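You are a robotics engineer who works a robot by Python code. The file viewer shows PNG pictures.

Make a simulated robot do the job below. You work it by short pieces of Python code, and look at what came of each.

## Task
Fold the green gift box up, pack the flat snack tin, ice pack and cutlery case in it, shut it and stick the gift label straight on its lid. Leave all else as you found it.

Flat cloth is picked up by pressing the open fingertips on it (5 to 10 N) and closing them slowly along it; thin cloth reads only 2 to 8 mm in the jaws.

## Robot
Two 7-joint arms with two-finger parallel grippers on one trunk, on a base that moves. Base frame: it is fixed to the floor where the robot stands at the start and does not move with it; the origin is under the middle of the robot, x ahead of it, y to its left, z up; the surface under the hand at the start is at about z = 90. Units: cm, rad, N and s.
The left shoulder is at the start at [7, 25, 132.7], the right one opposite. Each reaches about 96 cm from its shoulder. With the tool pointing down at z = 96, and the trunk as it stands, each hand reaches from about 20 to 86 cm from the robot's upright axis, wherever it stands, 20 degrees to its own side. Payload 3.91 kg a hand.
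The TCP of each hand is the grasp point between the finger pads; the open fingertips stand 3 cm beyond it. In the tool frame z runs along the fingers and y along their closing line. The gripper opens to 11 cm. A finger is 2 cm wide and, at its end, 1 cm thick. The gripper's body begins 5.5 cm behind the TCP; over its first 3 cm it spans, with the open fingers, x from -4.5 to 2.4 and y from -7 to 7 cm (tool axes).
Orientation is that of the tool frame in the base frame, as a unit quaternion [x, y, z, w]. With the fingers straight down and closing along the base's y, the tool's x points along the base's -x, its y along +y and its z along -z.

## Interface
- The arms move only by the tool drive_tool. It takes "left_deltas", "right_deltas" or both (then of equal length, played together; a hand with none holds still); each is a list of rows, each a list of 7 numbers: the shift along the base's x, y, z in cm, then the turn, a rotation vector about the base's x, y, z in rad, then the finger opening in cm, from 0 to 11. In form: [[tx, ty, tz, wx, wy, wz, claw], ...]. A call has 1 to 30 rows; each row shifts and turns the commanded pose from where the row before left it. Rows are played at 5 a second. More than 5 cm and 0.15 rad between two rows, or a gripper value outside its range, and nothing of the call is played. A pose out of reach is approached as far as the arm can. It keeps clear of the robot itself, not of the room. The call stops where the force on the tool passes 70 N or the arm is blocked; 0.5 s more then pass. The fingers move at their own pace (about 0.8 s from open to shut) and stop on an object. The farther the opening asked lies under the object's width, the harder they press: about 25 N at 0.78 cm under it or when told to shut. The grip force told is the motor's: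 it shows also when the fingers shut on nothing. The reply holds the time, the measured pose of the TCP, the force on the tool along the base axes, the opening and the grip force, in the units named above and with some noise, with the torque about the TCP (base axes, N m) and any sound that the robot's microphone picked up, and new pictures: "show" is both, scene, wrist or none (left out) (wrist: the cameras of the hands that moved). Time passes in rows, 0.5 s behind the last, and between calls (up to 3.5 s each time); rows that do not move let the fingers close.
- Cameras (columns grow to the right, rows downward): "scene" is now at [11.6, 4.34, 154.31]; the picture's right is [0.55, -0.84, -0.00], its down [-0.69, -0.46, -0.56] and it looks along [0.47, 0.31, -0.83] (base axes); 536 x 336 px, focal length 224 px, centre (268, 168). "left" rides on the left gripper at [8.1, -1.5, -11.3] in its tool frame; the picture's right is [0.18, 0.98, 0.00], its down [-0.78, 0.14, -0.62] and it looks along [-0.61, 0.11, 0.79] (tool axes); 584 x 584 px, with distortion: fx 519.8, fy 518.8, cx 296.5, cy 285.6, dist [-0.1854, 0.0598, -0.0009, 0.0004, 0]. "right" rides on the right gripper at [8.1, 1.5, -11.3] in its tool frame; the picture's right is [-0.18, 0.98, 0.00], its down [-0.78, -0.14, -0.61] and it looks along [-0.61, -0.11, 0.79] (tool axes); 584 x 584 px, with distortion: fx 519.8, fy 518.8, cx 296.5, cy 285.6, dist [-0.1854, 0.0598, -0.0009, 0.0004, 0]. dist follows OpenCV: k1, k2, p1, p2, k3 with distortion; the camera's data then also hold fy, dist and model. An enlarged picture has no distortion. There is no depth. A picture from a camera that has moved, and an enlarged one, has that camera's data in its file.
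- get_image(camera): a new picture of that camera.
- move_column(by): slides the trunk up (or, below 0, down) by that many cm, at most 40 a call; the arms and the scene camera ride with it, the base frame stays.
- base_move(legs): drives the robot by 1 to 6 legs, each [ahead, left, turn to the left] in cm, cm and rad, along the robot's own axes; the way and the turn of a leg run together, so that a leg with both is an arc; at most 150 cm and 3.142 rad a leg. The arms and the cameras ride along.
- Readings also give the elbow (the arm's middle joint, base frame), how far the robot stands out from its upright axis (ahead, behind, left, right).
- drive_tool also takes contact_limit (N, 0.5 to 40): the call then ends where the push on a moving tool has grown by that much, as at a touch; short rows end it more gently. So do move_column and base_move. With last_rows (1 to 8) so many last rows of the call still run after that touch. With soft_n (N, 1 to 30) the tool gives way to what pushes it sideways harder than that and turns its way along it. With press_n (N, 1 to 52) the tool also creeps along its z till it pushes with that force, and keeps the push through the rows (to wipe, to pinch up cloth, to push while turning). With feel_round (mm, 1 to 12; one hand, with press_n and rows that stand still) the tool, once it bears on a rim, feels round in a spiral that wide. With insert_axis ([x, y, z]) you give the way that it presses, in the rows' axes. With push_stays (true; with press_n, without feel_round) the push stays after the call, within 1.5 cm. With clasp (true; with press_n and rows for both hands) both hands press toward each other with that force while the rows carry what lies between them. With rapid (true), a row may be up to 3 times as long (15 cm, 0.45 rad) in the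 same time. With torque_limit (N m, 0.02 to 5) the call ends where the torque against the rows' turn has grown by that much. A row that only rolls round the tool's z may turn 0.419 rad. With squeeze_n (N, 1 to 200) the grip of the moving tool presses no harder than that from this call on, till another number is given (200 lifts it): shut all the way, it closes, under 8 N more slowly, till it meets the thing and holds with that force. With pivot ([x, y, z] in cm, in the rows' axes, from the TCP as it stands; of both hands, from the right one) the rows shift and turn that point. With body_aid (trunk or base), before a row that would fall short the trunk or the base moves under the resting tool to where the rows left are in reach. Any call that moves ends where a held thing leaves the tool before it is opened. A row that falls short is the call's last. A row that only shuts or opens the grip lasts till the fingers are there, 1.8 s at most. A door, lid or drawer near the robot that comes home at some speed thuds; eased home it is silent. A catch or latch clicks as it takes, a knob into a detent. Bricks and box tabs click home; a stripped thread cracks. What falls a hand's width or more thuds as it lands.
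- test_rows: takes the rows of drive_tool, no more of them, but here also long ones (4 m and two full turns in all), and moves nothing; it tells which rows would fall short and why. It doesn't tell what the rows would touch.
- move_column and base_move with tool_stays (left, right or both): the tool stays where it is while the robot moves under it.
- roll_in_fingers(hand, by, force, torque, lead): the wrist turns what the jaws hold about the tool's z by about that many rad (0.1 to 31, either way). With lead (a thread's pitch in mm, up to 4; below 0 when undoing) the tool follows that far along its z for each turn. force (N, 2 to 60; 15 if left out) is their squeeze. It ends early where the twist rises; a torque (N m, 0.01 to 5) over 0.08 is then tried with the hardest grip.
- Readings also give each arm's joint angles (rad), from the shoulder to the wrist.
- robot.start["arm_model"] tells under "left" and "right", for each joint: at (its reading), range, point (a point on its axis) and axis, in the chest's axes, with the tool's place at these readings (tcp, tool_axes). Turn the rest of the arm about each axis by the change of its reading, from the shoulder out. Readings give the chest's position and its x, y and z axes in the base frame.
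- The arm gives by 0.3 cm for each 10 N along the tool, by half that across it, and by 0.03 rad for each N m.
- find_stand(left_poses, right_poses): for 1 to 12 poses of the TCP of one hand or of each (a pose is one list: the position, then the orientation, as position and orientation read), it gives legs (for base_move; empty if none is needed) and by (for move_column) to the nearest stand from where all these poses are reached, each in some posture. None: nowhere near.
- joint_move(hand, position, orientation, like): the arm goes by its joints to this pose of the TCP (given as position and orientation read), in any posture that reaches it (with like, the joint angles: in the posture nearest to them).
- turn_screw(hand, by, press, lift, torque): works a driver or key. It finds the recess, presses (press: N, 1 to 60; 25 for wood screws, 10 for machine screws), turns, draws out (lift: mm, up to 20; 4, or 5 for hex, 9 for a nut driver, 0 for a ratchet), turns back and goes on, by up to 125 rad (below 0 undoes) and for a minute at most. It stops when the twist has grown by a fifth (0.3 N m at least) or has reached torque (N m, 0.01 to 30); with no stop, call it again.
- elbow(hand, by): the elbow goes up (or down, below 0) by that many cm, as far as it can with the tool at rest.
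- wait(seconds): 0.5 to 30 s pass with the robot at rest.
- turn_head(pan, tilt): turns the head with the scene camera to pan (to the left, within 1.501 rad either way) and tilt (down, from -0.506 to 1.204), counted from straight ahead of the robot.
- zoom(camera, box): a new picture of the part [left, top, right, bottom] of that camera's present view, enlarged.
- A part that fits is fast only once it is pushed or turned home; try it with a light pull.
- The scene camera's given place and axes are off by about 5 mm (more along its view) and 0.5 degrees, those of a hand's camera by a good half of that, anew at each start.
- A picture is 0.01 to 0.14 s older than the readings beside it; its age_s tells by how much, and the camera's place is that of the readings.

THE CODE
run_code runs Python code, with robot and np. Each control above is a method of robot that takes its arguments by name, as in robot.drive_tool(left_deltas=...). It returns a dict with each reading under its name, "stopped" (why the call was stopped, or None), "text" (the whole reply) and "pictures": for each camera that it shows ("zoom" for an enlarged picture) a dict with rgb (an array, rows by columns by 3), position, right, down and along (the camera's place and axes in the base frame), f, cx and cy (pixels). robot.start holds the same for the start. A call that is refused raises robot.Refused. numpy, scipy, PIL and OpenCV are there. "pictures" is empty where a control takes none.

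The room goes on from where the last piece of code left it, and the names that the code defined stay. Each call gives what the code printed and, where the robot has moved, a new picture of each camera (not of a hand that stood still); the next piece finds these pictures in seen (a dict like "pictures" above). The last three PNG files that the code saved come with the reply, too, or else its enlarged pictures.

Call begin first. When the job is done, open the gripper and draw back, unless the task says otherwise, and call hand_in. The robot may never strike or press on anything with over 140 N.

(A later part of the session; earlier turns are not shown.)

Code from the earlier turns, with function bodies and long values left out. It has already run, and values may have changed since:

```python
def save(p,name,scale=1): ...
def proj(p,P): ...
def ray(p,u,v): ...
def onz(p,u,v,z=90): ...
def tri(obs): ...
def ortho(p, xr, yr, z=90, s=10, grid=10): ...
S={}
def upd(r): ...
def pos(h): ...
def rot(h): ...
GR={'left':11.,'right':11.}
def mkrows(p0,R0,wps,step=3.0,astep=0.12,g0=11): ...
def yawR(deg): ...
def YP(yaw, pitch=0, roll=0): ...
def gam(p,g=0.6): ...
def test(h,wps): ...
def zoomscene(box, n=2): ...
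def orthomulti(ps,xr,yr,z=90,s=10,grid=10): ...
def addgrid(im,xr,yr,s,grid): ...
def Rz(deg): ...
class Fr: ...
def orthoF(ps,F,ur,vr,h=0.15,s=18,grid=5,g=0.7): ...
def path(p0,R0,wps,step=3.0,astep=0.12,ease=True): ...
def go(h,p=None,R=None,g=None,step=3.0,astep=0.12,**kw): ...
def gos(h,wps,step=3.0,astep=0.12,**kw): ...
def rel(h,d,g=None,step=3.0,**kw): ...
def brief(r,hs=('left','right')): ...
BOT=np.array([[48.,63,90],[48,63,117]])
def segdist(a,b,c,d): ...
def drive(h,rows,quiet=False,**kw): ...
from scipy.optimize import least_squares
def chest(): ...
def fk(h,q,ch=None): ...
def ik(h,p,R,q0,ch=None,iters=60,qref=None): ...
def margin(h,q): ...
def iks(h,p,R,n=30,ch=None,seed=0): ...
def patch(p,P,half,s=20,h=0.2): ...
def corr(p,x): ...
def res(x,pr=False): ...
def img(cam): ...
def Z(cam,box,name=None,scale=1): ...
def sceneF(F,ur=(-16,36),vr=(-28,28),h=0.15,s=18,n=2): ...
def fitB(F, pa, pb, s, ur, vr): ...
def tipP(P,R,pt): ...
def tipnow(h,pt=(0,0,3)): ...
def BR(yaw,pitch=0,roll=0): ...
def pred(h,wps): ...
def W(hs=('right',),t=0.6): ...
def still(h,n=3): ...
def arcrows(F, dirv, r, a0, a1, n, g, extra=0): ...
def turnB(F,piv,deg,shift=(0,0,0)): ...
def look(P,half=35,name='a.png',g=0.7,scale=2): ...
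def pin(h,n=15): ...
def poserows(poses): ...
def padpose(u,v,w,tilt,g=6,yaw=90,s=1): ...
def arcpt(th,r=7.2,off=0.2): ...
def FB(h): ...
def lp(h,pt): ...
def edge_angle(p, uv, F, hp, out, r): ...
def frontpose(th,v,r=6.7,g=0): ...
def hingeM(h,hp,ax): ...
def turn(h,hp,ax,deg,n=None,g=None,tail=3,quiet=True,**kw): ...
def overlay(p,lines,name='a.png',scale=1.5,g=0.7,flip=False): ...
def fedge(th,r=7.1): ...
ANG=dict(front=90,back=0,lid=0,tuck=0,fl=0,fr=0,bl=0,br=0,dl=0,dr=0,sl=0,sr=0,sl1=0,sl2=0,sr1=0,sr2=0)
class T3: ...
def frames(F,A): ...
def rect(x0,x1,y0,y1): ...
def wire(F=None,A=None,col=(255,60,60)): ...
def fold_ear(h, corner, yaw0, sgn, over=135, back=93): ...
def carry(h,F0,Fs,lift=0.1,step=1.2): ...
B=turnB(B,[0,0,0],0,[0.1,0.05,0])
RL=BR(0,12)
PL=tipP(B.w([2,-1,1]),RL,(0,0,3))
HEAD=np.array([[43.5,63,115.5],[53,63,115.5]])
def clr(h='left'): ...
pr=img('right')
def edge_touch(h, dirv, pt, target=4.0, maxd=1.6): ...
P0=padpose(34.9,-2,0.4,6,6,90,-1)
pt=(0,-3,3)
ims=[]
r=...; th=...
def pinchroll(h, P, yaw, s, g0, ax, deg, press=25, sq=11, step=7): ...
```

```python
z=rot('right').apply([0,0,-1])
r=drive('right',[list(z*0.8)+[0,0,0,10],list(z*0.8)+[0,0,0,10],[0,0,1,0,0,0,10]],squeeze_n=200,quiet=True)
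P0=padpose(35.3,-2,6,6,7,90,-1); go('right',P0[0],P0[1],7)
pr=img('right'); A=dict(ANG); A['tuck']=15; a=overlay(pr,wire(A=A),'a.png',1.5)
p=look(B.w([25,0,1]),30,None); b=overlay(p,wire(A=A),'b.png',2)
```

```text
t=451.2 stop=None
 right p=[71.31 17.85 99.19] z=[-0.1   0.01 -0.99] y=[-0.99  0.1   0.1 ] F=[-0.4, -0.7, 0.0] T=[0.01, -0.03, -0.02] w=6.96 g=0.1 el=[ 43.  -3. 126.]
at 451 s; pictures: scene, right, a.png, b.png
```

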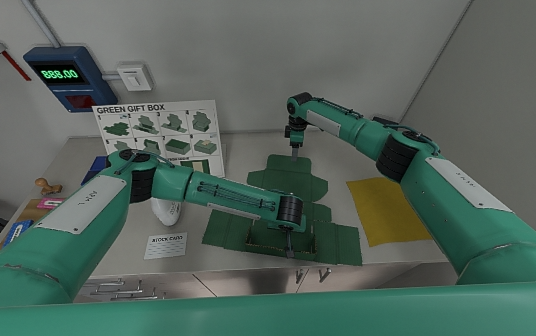

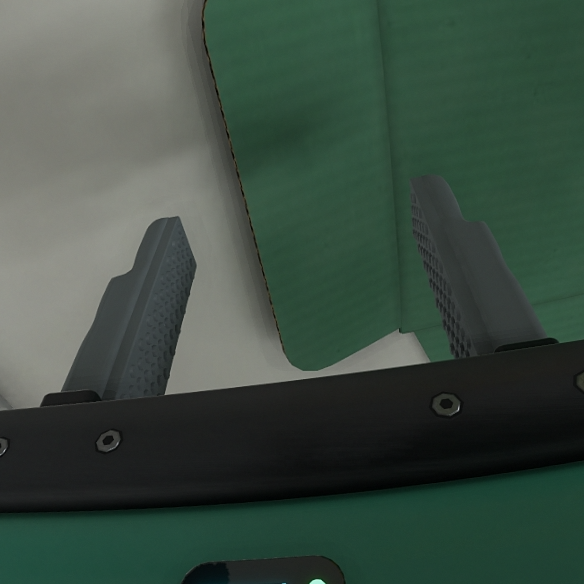

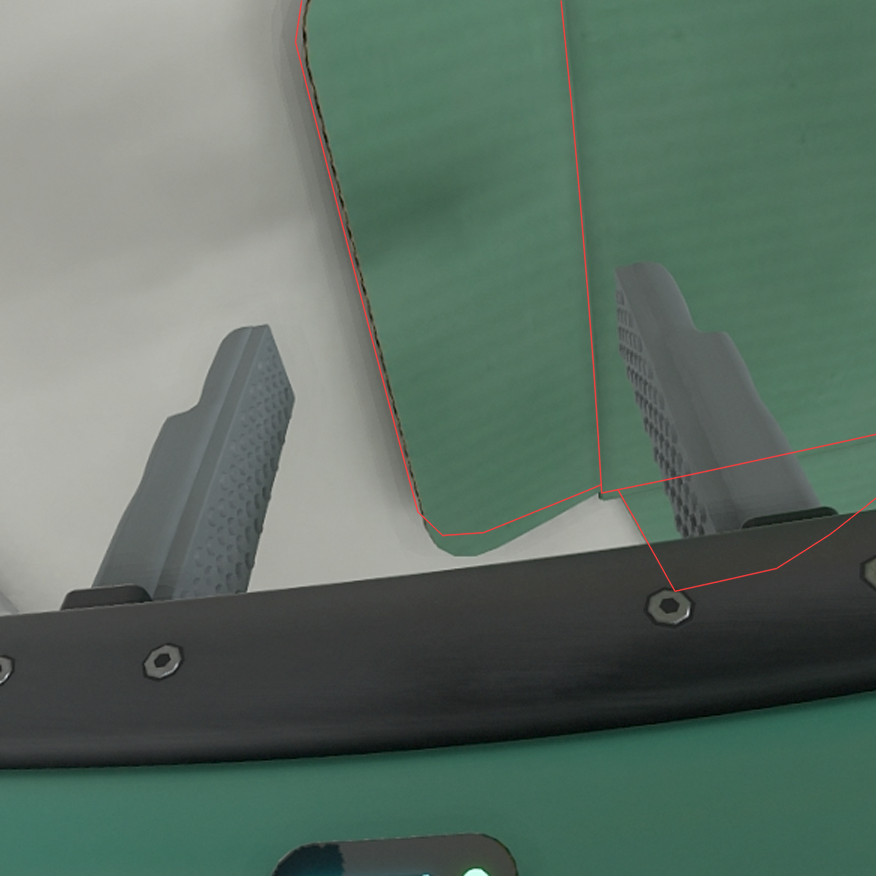

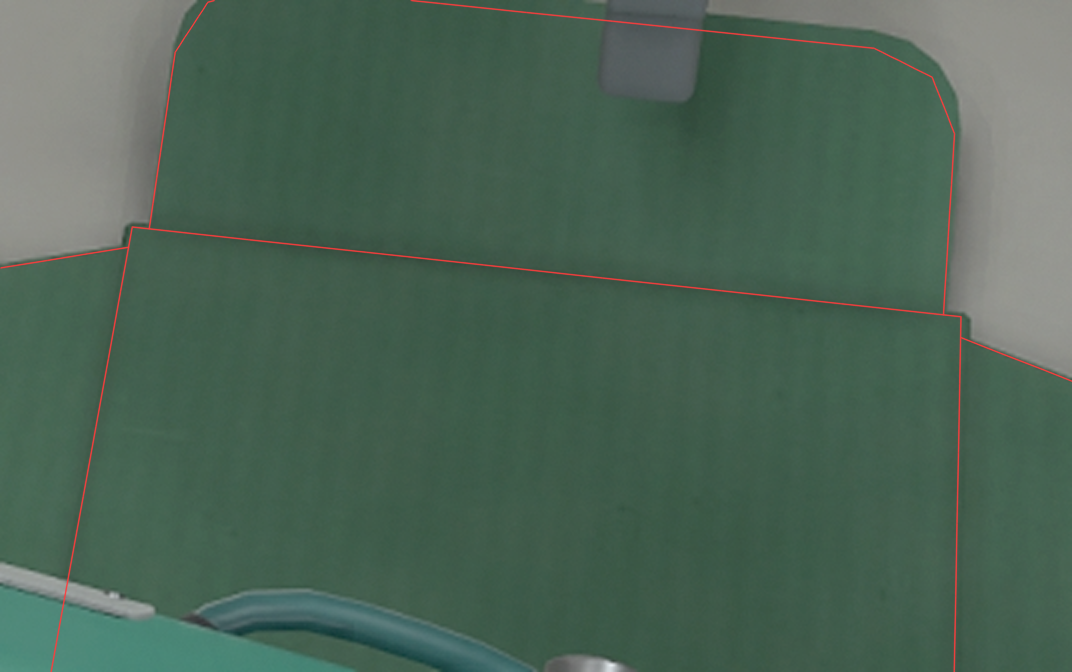

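```python
ANG['tuck']=22
def chain_tip(t1,t2,t3):
    a=np.radians(np.cumsum([t1,t2,t3])); L=np.array([7.3,13.4,6.6]); return 6.85+L@np.cos(a),0.15+L@np.sin(a)
print(chain_tip(0,0,22))
P0=padpose(34.4,-2,0.4,6,7,90,-1); go('right',P0[0],P0[1],7,quiet=True)
pt=(0,-3.5,3); last=P0
def chainstep(states,v=-2,g=7):
    global last
    ps=[last]
    for t1,t2,t3,tl,dn in states:
        u,w=chain_tip(t1,t2,t3); t=np.radians(tl); ps.append(padpose(u+0.1-dn*np.sin(t),v,w-dn*np.cos(t),tl,g,90,-1))
    r=drive('right',poserows(ps)+[[0]*6+[g]]*3,quiet=True); last=ps[-1]; print(states[-1],lp('right',(0,-g/2,3)),FB('right'),S['right_elbow']); return r
ims=[]
for st in [[(0,0,23,6,2.3),(0,0,26,6,2.4),(1,1,28,6,2.4),(2,2,29,6,2.4)],[(3.5,3,30,7,2.4),(5,4,31,8,2.4),(7,6,31,9,2.4)],[(9,7,32,10,2.4),(11,9,32,12,2.4),(14,10,32,14,2.4)]]:
    r=chainstep(st); ims.append(img('right')['rgb'][:400,:400])
    if r['bad']: break
save(gam(np.hstack(ims)),'a.png')
```

```text
(np.float64(33.669413440140794), np.float64(2.622403516545019))
(2, 2, 29, 6, 2.4) [32.91 -1.85  2.58] [2.29 1.15 0.1 ] [42.1, -3.79, 124.97]
(7, 6, 31, 9, 2.4) [31.52 -1.86  6.45] [ 2.72 -1.02 -0.2 ] [42.38, -5.34, 125.9]
(14, 10, 32, 14, 2.4) [29.38 -1.91 10.4 ] [ 1.84 -0.31 -0.5 ] [42.86, -6.54, 127.45]
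at 456 s; pictures: scene, right, a.png
```

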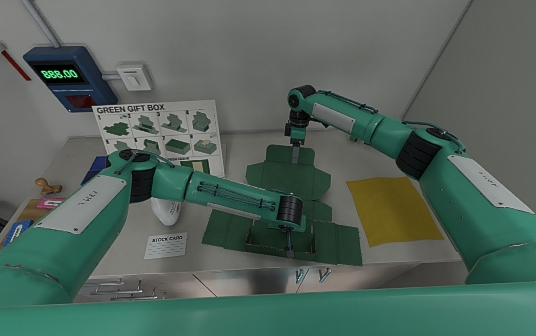

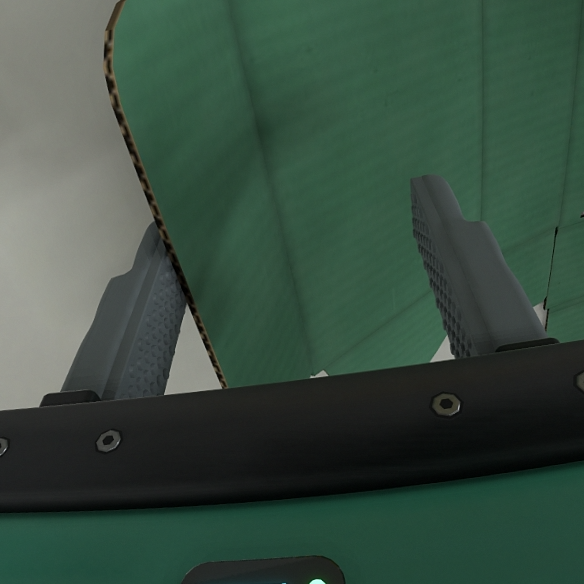

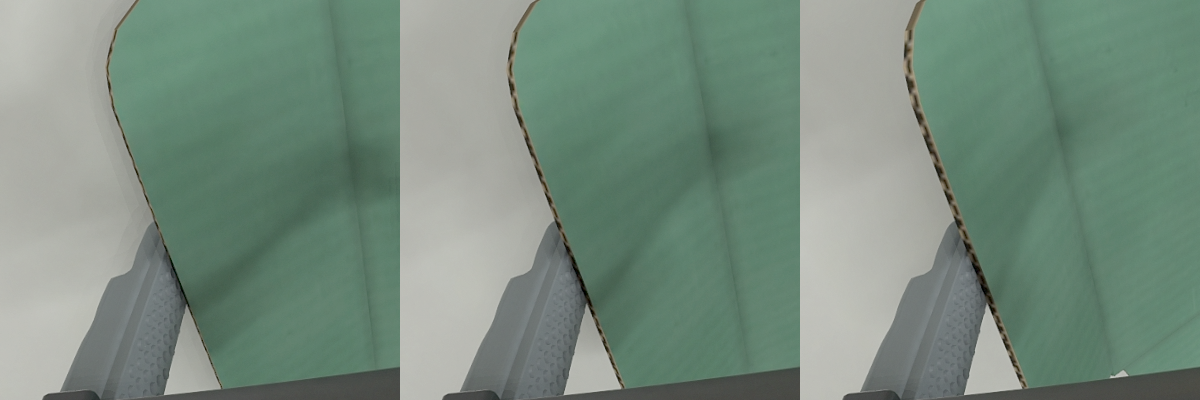

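```python
r=chainstep([(18,11,32,15,2.4),(22,11,32,16,2.4),(26,11,32,17,2.4),(30,11,32,18,2.4)],g=5)
r=chainstep([(35,11,31,18,2.4),(40,11,30,18,2.4),(45,11,29,18,2.4)],g=4)
A=dict(ANG); A.update(back=45,lid=11,tuck=29)
p=look(B.w([14,0,10]),70,None); b=overlay(p,wire(A=A),'b.png',2)
pl=img('left'); overlay(pl,wire(A=A),'a.png',1.5);
```

```text
(30, 11, 32, 18, 2.4) [24.66 -2.07 16.31] [ 2.26 -0.47  0.2 ] [42.91, -9.06, 129.5]
(45, 11, 29, 18, 2.4) [19.44 -2.1  20.65] [2.78 0.29 2.1 ] [41.98, -12.09, 130.03]
at 459 s; pictures: scene, right, b.png, a.png
```

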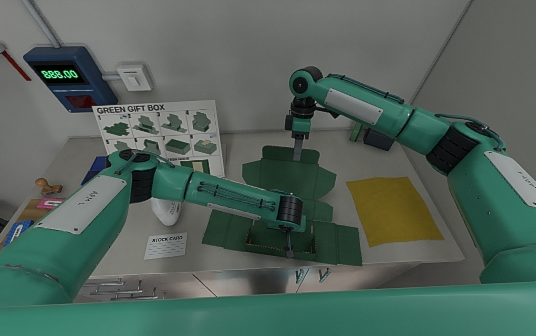

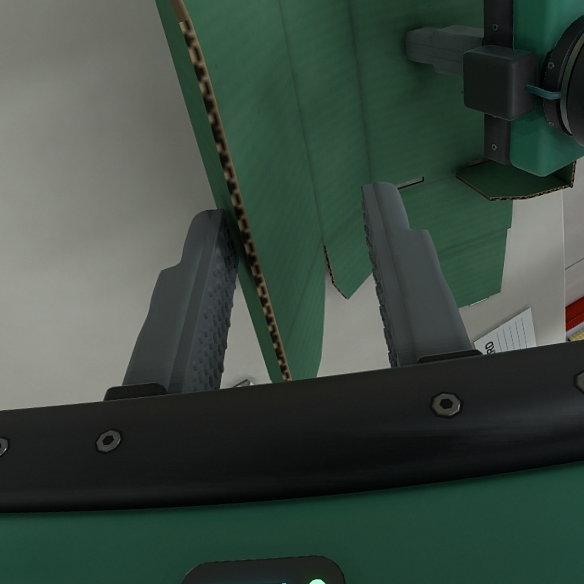

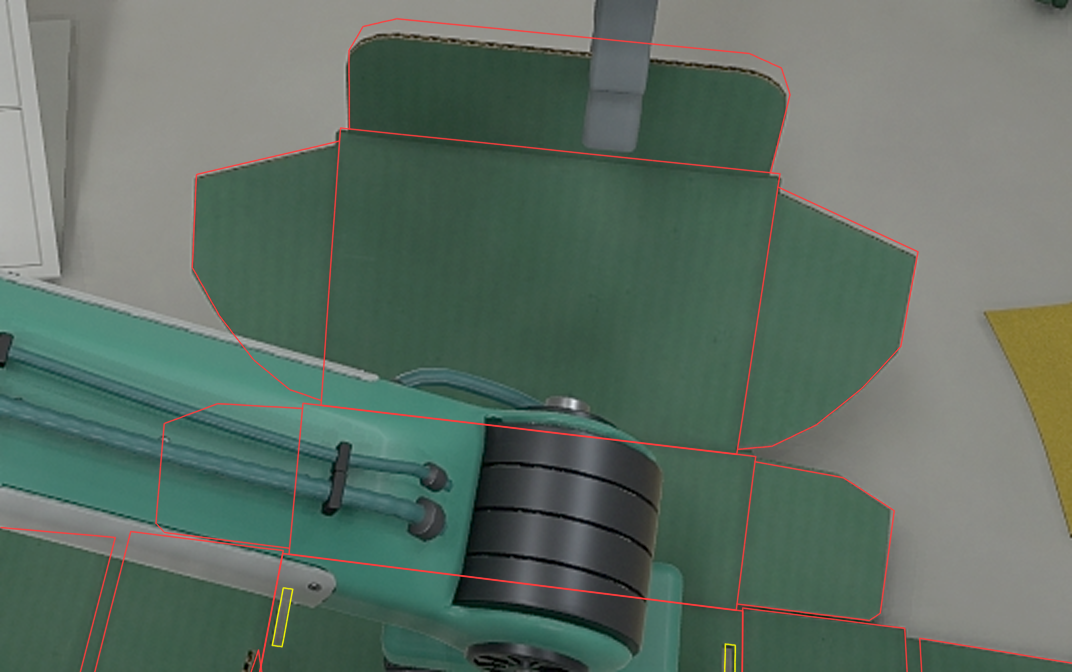

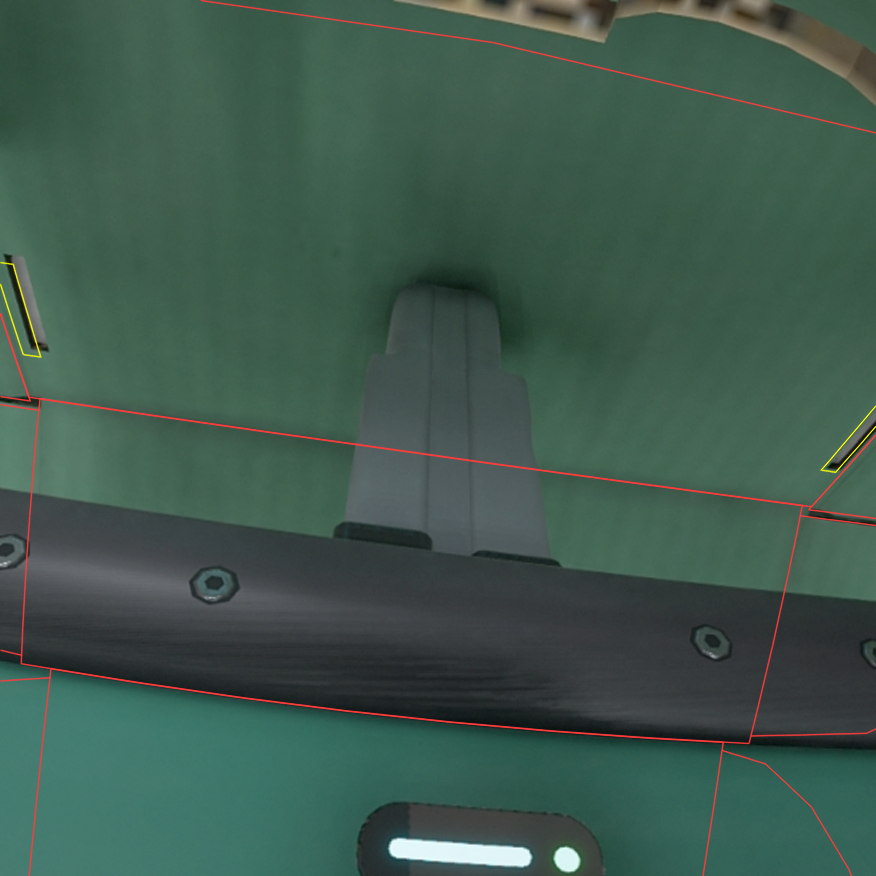

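```python
def chainstep2(states,v=-2,g=4,rc=4.6):
    # the pad's lower edge bears on the tuck flap's outer face, rc from its crease
    global last
    ps=[last]
    for t1,t2,t3,tl in states:
        a=np.radians(np.cumsum([t1,t2,t3])); L=np.array([7.3,13.4,rc]); u=6.85+L@np.cos(a)+0.15*np.sin(a[2]); w=0.15+L@np.sin(a)-0.15*np.cos(a[2])
        ps.append(padpose(u,v,w,tl,g,90,-1))
    r=drive('right',poserows(ps)+[[0]*6+[g]]*3,quiet=True); last=ps[-1]; print(states[-1],lp('right',(0,-g/2,3)),FB('right'),S['right_elbow']); return r
r=chainstep2([(46,11,34,16),(50,11,34,14),(54,11,34,12),(58,11,34,10),(62,11,34,8)])
A.update(back=62,lid=11,tuck=34)
p=look(B.w([14,0,10]),70,None); b=overlay(p,wire(A=A),'b.png',2)
r=chainstep2([(57,8,30,8),(50,5,28,10),(42,3,26,14),(34,2,24,18),(26,1,22,22),(20,0,20,22)],g=5,rc=4.8)
A.update(back=28,lid=2,tuck=22)
p=look(B.w([14,0,10]),70,None); b=overlay(p,wire(A=A),'c.png',2)
overlay(img('right'),wire(A=A),'a.png',1.5);
```

```text
(62, 11, 34, 8) [12.98 -1.92 24.  ] [ 0.63 -0.24  1.4 ] [41.35, -15.09, 131.12]
(20, 0, 20, 22) [30.09 -1.86 10.29] [-1.28 -0.24  1.1 ] [43.82, -2.01, 127.92]
at 464 s; pictures: scene, right, b.png, c.png, a.png
```

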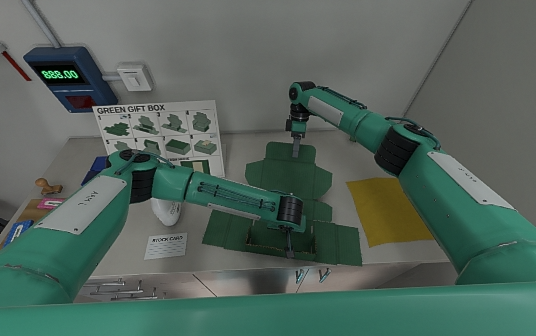

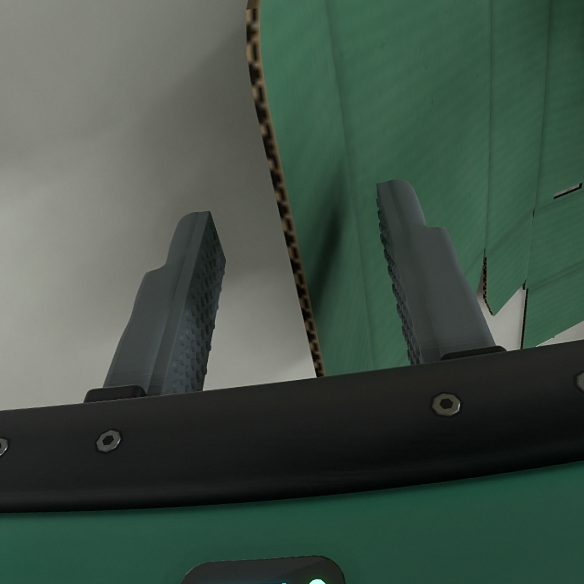

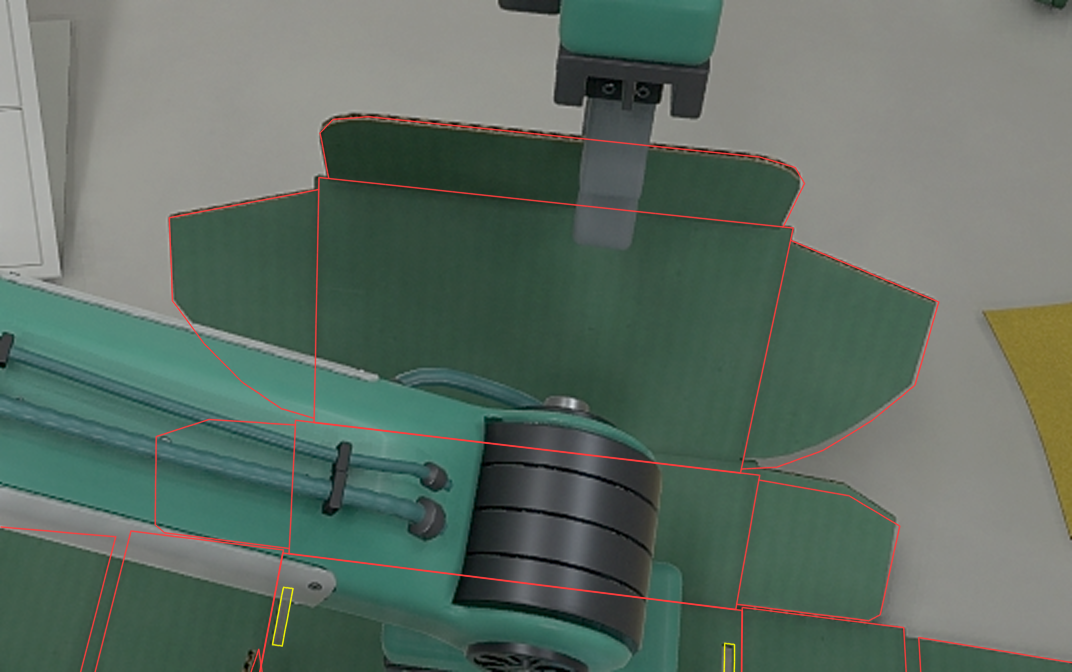

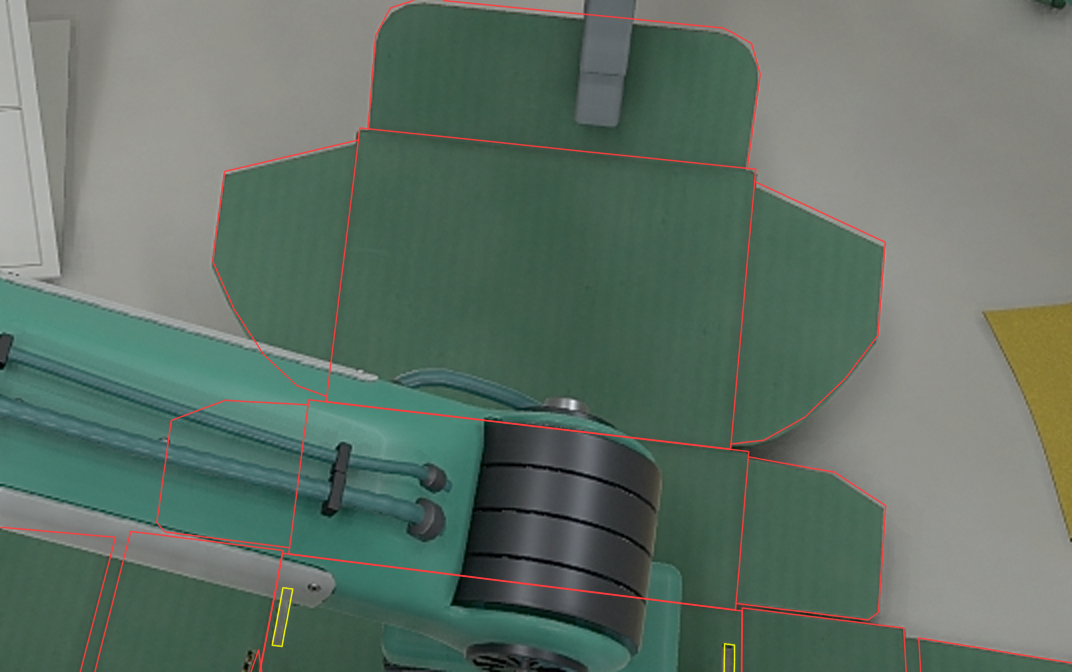

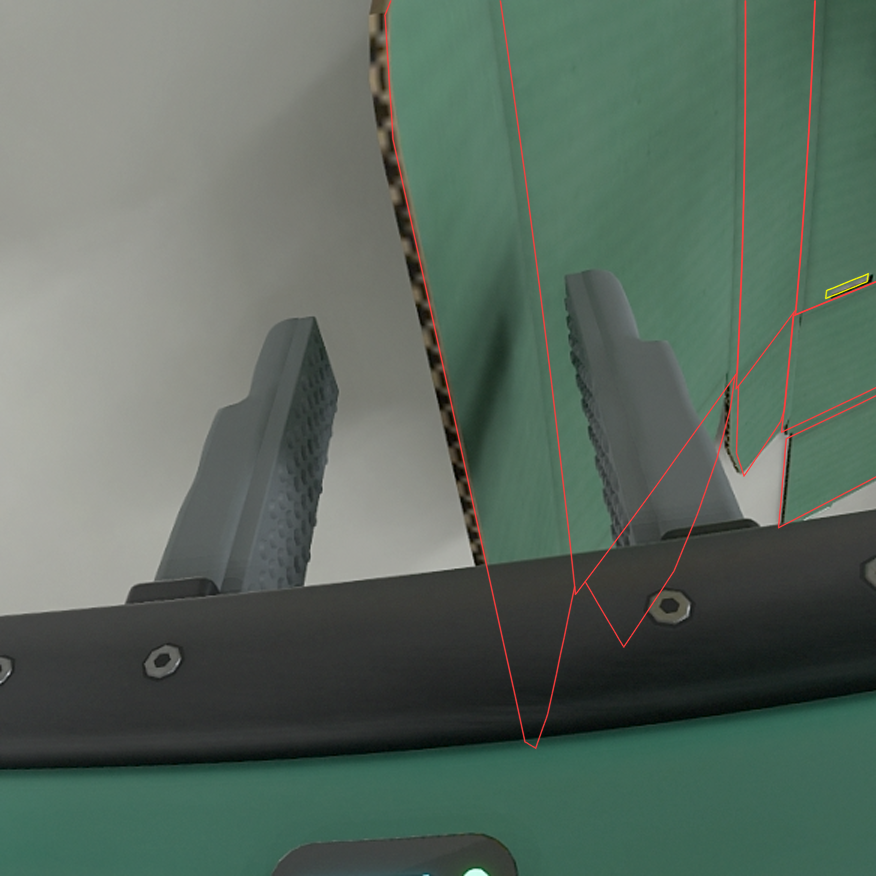

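```python
r=chainstep2([(28,4,26,24)],g=8,rc=4.2)
def fitchain(obs,A0,keys,F=None,fitF=False):
    # obs: (picture, pixel, panel, local xy)
    F=F or B
    def mk(x):
        A=dict(A0); A.update(zip(keys,x)); G=turnB(F,[0,0,0],x[-1],[x[-3],x[-2],0]) if fitF else F; return A,G
    def res(x):
        A,G=mk(x); f=frames(G,A); o=[]
        for p,uv,k,xy in obs:
            P=f[k](list(xy)+[0]*(3-len(xy))); o+=list((proj(p,P)[0]-uv)/p['f']*np.linalg.norm(P-p['position']))
        return np.array(o)
    s=least_squares(res,[A0[k] for k in keys]+([0,0,0] if fitF else [])); print('fit',dict(zip(keys,s.x.round(1))),s.x[len(keys):],'rms',np.sqrt(np.mean(s.fun**2)).round(2)); return mk(s.x)
A.update(back=28,lid=8,tuck=24)
ps_=look(B.w([14,0,10]),70,None); b=overlay(ps_,wire(A=A),'c.png',2)
pr=img('right'); overlay(pr,wire(A=A),'a.png',1.5);
```

```text
(28, 4, 26, 24) [27.02 -2.03 14.07] [ 0.83 -0.21 -0.6 ] [43.24, -6.55, 128.95]
at 465 s; pictures: scene, right, c.png, a.png
```

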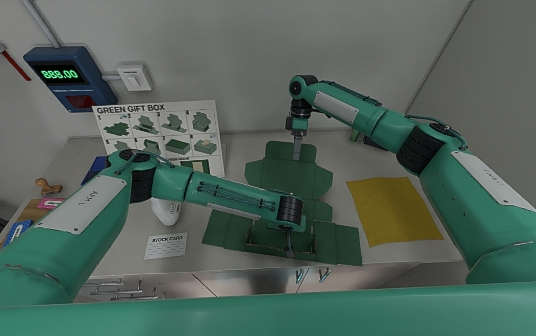

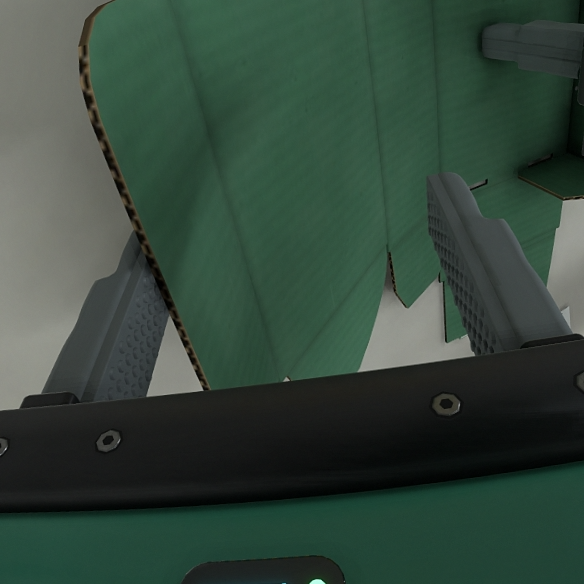

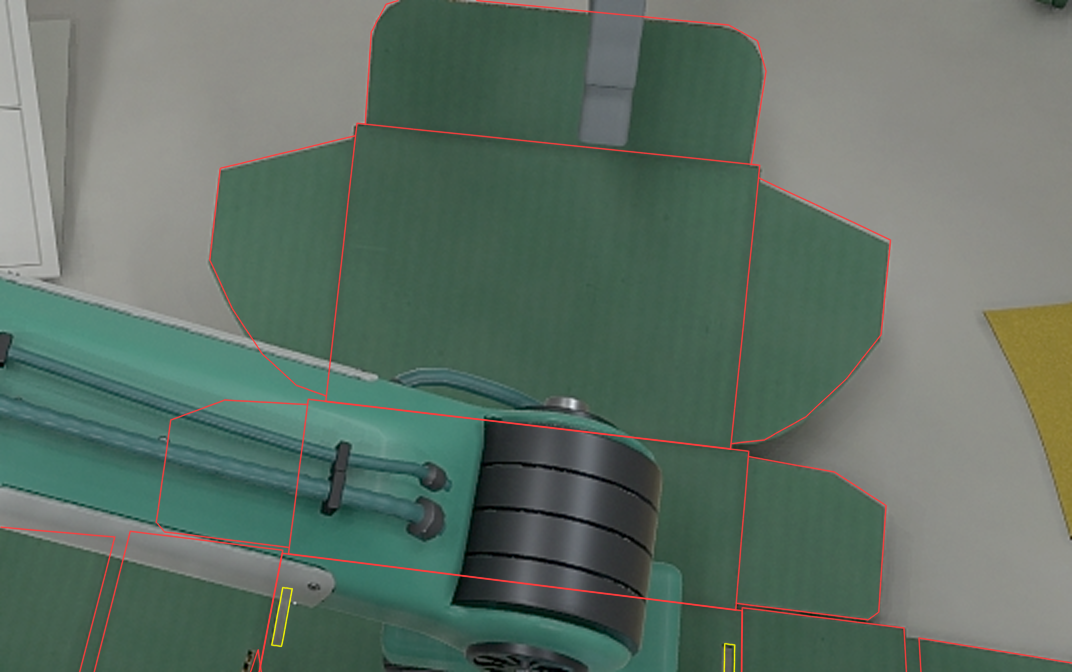

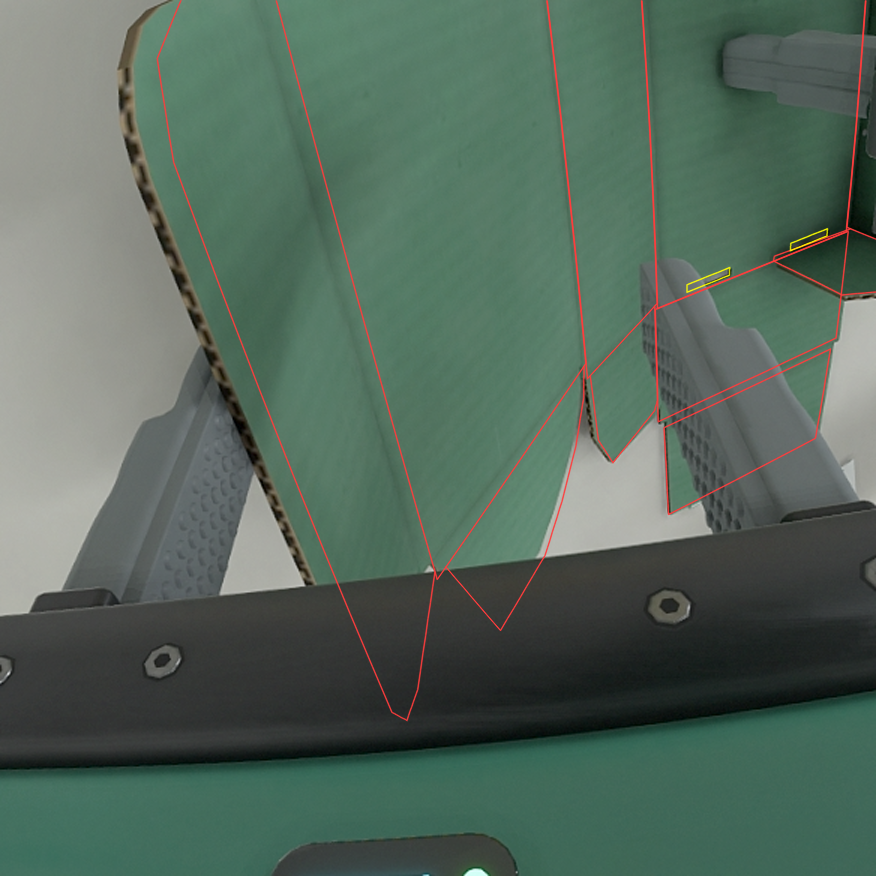

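```python
rel('left',[-1,0,9],quiet=True)
RL=BR(-45,30); PL=tipP(B.w([-2.5,20,1.3]),RL,(0,0,3))
wl=[(B.w([-3,12,14]),BR(-25,20),6),(PL+[0,0,8],RL,6),(PL,RL,6)]
pred('left',wl); test('left',wl)
for w in wl:
    r=go('left',*w); print(clr())
    if r['bad'] or clr()[0]<10.5: break
```

```text
pred left err 0.00 q [ 1.36  0.57 -1.99  2.23  0.74 -1.16  1.28] elbow [ 35.  74. 133.] wrist [ 32.  39. 122.] bottle 18.6
 pred left err 0.00 q [ 1.42  0.91 -2.17  2.24  0.58 -0.68  0.82] elbow [ 26.  84. 136.] wrist [ 32.  52. 118.] bottle 18.3
 pred left err 0.00 q [ 1.23  0.85 -2.15  2.08  0.4  -0.6   0.88] elbow [ 27.  82. 131.] wrist [ 32.  52. 110.] bottle 17.5
every row is in reach
t=469.2 stop=None
 left p=[ 38.02  35.45 103.79] z=[ 0.29 -0.18 -0.94] y=[ 0.51  0.86 -0.01] F=[0.1, -0.3, 0.3] T=[-0.01, 0.02, -0.01] w=6.02 g=0.0 el=[ 35.  74. 133.]
(16.5, 26.8)
t=470.8 stop=None
 left p=[ 38.27  44.38 101.91] z=[ 0.32 -0.39 -0.86] y=[0.78 0.63 0.  ] F=[0.4, -0.3, 0.4] T=[0.0, 0.01, -0.01] w=6.02 g=0.2 el=[ 26.  83. 136.]
(14.9, 16.1)
t=472.1 stop=None
 left p=[38.14 44.25 94.14] z=[ 0.31 -0.39 -0.87] y=[ 0.78  0.63 -0.01] F=[0.2, -0.4, -0.5] T=[0.0, 0.0, 0.0] w=6.02 g=0.1 el=[ 26.  82. 131.]
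(13.2, 16.7)
at 472 s; pictures: scene, left
```

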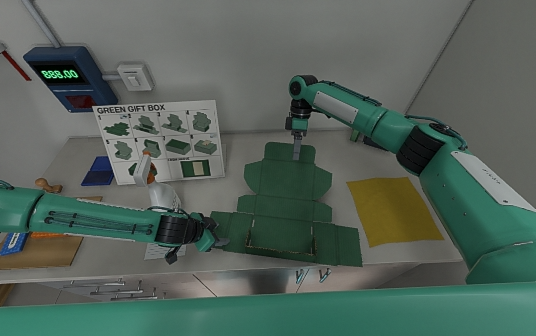

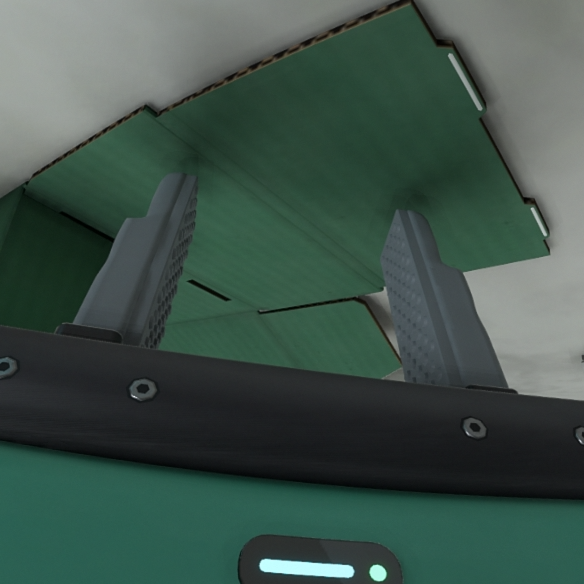

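```python
rel('left',[0,0,-0.4],quiet=True); pin('left',20)
r=chainstep2([(28,5,23,28)],g=6,rc=3.0)
for t1,rc,tl in [(40,3.3,24),(55,3.9,18),(70,4.5,10)]:
    t0=t1-12
    r=chainstep2([(t,11,28,tl+(t1-t)*0.4) for t in np.linspace(t0+3,t1,4)],g=6,rc=rc)
    if r['bad']: break
A.update(back=70,lid=11,tuck=28)
ps_=look(B.w([10,0,10]),75,None); b=overlay(ps_,wire(A=A),'c.png',2)
pl=img('left'); overlay(pl,wire(A=A),'a.png',1.5);
```

```text
t=474.3 stop=None
 left p=[38.16 44.24 93.44] z=[ 0.32 -0.39 -0.86] y=[ 0.78  0.63 -0.  ] F=[-1.5, 1.6, 19.6] T=[0.02, -0.12, 0.09] w=6.04 g=0.6 el=[ 27.  82. 130.]
(28, 5, 23, 28) [26.21 -1.96 13.28] [-0.8  -0.08  1.3 ] [43.54, -4.71, 128.27]
(np.float64(40.0), 11, 28, np.float64(24.0)) [21.69 -2.01 18.45] [ 1.24 -0.27 -0.2 ] [42.42, -9.91, 128.86]
(np.float64(55.0), 11, 28, np.float64(18.0)) [16.55 -2.01 22.04] [ 1.52 -0.14 -0.5 ] [41.65, -13.61, 131.17]
(np.float64(70.0), 11, 28, np.float64(10.0)) [10.32 -2.05 24.61] [ 0.66 -0.53  0.2 ] [40.62, -15.85, 131.83]
at 481 s; pictures: scene, right, left, c.png, a.png
```

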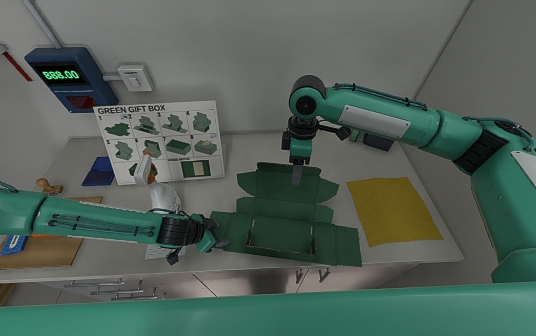

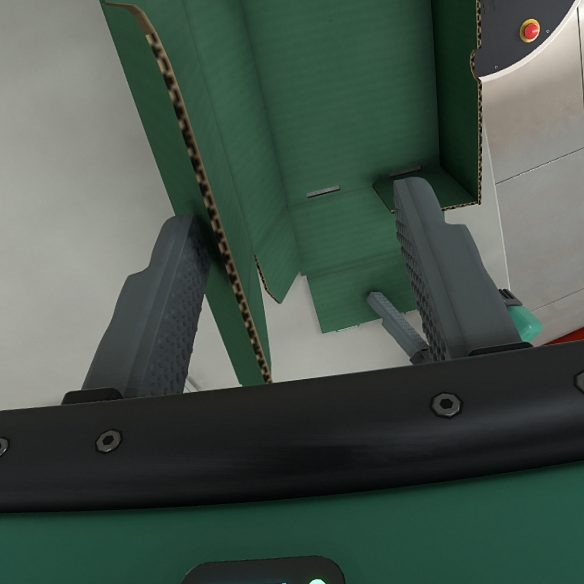

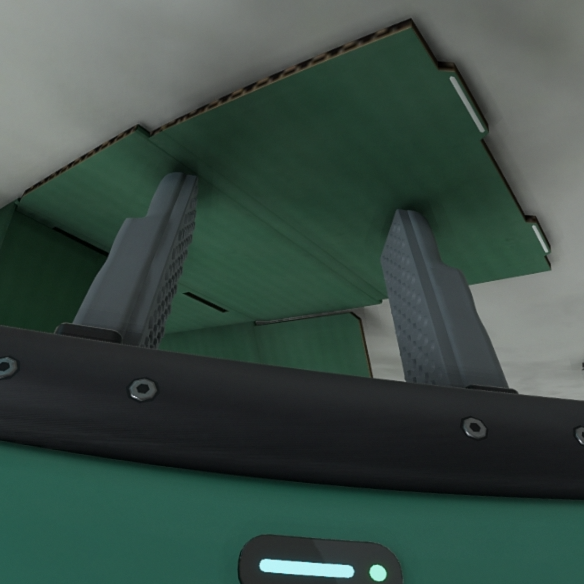

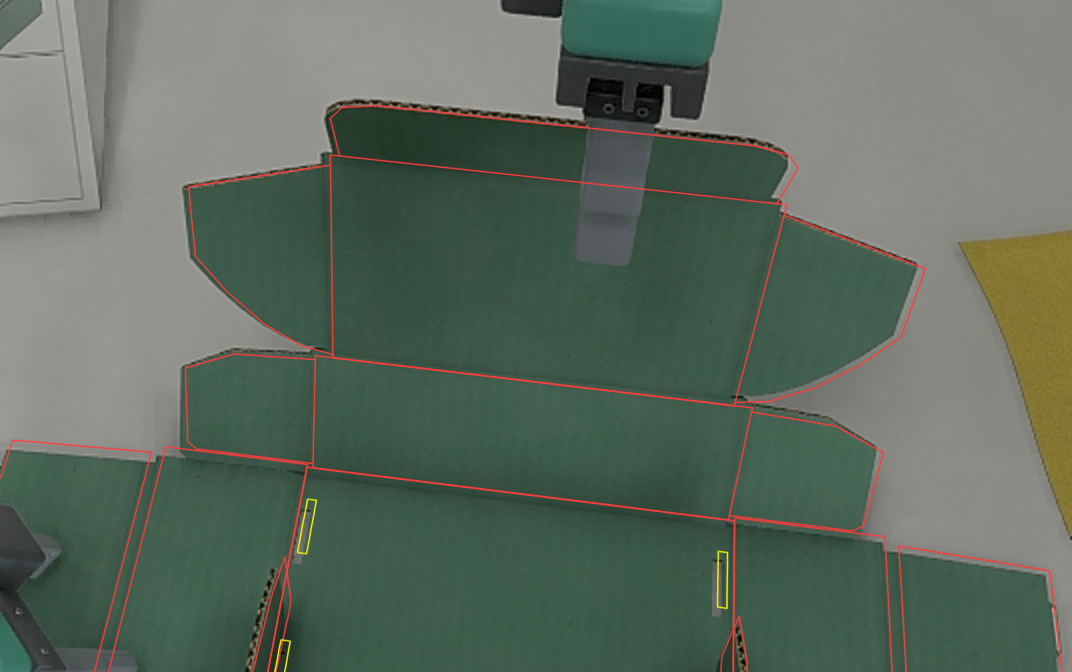

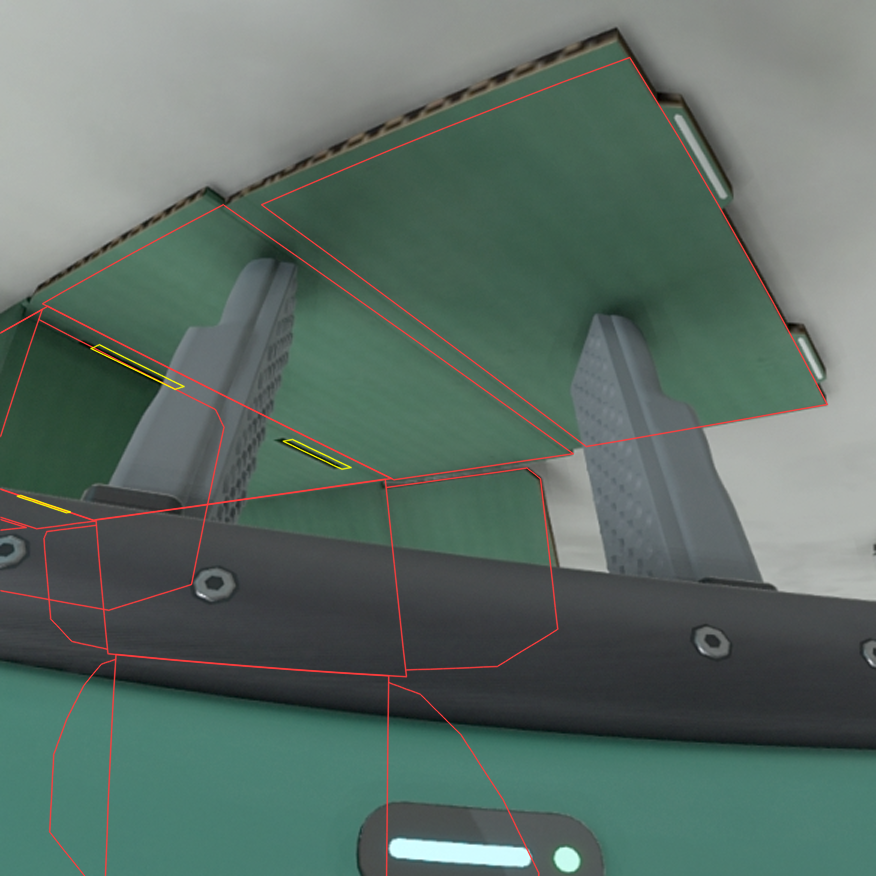

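```python
B=turnB(B,[0,0,0],0,[-0.4,0.25,0])
for t1,rc,tl in [(85,5.1,-1),(100,5.7,-14)]:
    r=chainstep2([(t,12,28,tl+(t1-t)*0.8) for t in np.linspace(t1-11,t1,4)],g=6,rc=rc)
    if r['bad']: break
A.update(back=100,lid=12,tuck=28)
ps_=look(B.w([3,0,10]),85,None); b=overlay(ps_,wire(A=A),'c.png',2)
pr=img('right'); overlay(pr,wire(A=A),'a.png',1.5);
```

```text
(np.float64(85.0), 12, 28, np.float64(-1.0)) [ 3.39 -2.25 24.98] [0.03 0.71 1.2 ] [40.8, -15.5, 131.59]
(np.float64(100.0), 12, 28, np.float64(-14.0)) [-3.81 -1.74 23.45] [ 0.51 -0.05  0.8 ] [43.41, -10.57, 132.65]
at 484 s; pictures: scene, right, c.png, a.png
```

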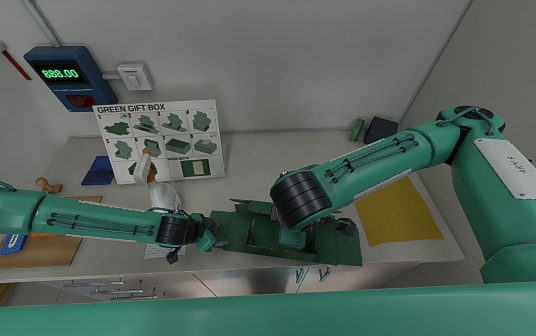

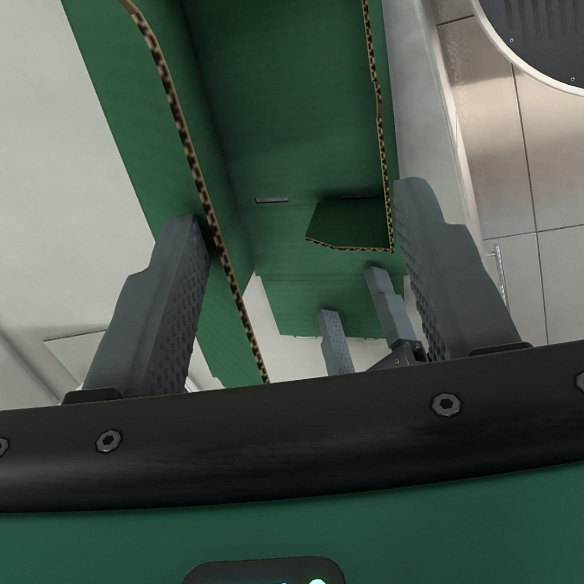

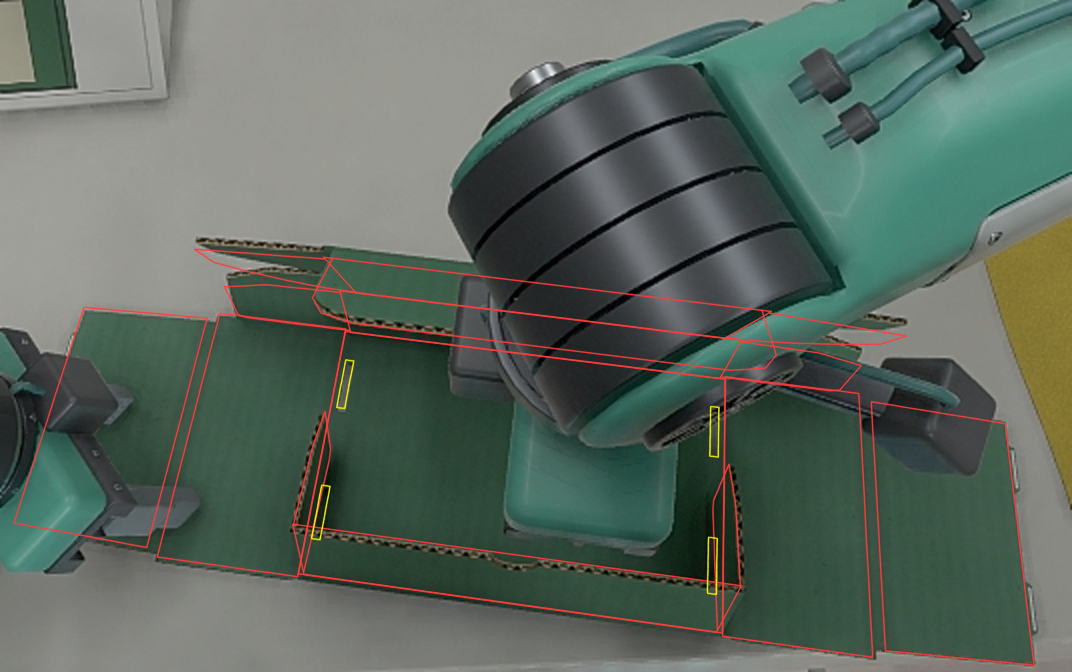

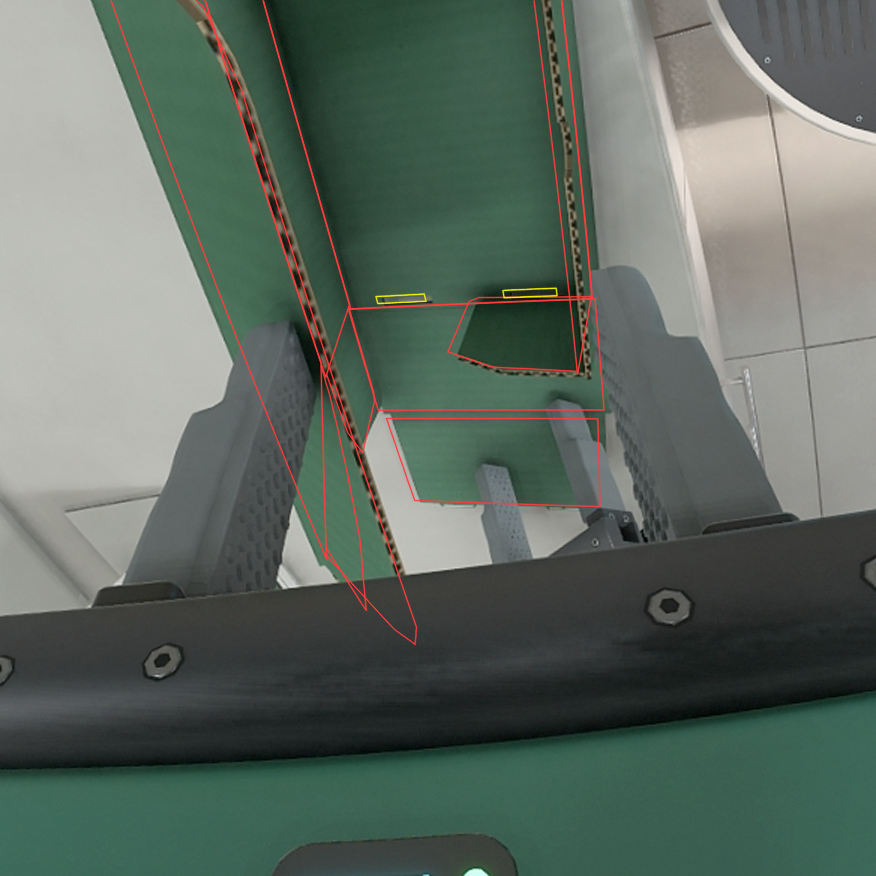

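```python
r=chainstep2([(92,10,26,-6),(84,8,25,0),(76,7,24,6),(68,6,23,10),(60,6,22,14),(55,5,22,16)],g=8,rc=5.0)
z=rot('right').apply([0,0,-1]); rel('right',z*4,quiet=True)
go('right',B.w([16,-24,18]),BR(100,30),0)
def boxpts(lo,hi): 
    c=np.array([[x,y,z] for x in(lo[0],hi[0]) for y in(lo[1],hi[1]) for z in(lo[2],hi[2])],float); return c
EDG=[(0,1),(2,3),(4,5),(6,7),(0,2),(1,3),(4,6),(5,7),(0,4),(1,5),(2,6),(3,7)]
def handboxes(h,g):
    cy=1.5 if h=='right' else -1.5; b={}
    for s in(1,-1):
        y0,y1=sorted([s*g/2,s*(g/2+1.0)]); b['tip%d'%s]=([-1,y0,0.5],[1,y1,3])
        y0,y1=sorted([s*g/2,s*(g/2+1.5)]); b['fin%d'%s]=([-1,y0,-5.5],[1,y1,0.5])
    b['rail']=([-4.5,-7,-8.5],[2.4,7,-5.5]); b['house']=([-3.5,-5.5,-12],[2.4,5.5,-8.5])
    b['xbox']=([-7.5,-2,-12],[-3.5,2,-7]); b['cam']=([6.3,cy-2,-14.5],[11.3,cy+2,-10]); b['wrist']=([-4.5,-4.5,-24],[4.5,4.5,-12])
    return b
def handwire(h,P=None,R=None,g=None,col=(0,255,255)):
    P=pos(h) if P is None else P; R=rot(h) if R is None else R; g=S[h+'_grip_width'] if g is None else g; L=[]
    for k,(lo,hi) in handboxes(h,g).items():
        c=P+R.apply(boxpts(lo,hi)); L+=[(c[list(e)],col) for e in EDG]
    return L
A.update(back=60,lid=7,tuck=22)
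ps_=look(B.w([8,0,8]),85,None); b=overlay(ps_,wire(A=A),'c.png',2)
p=look(pos('right')+[0,0,8],45,None); overlay(p,handwire('right'),'a.png',2)
p=look(pos('left')+[0,0,8],45,None); overlay(p,handwire('left'),'b.png',2);
```

```text
(55, 5, 22, 16) [18.83 -1.93 22.62] [ 0.46 -0.55 -0.4 ] [42.67, -13.5, 134.41]
t=491.4 stop=None
 right p=[ 52.55  -1.99 107.9 ] z=[-0.04  0.5  -0.86] y=[-1.   -0.07 -0.  ] F=[0.8, 0.0, 0.1] T=[0.0, -0.01, 0.01] w=0.03 g=17.5 el=[ 24. -33. 132.]
at 491 s; pictures: scene, right, c.png, a.png, b.png
```

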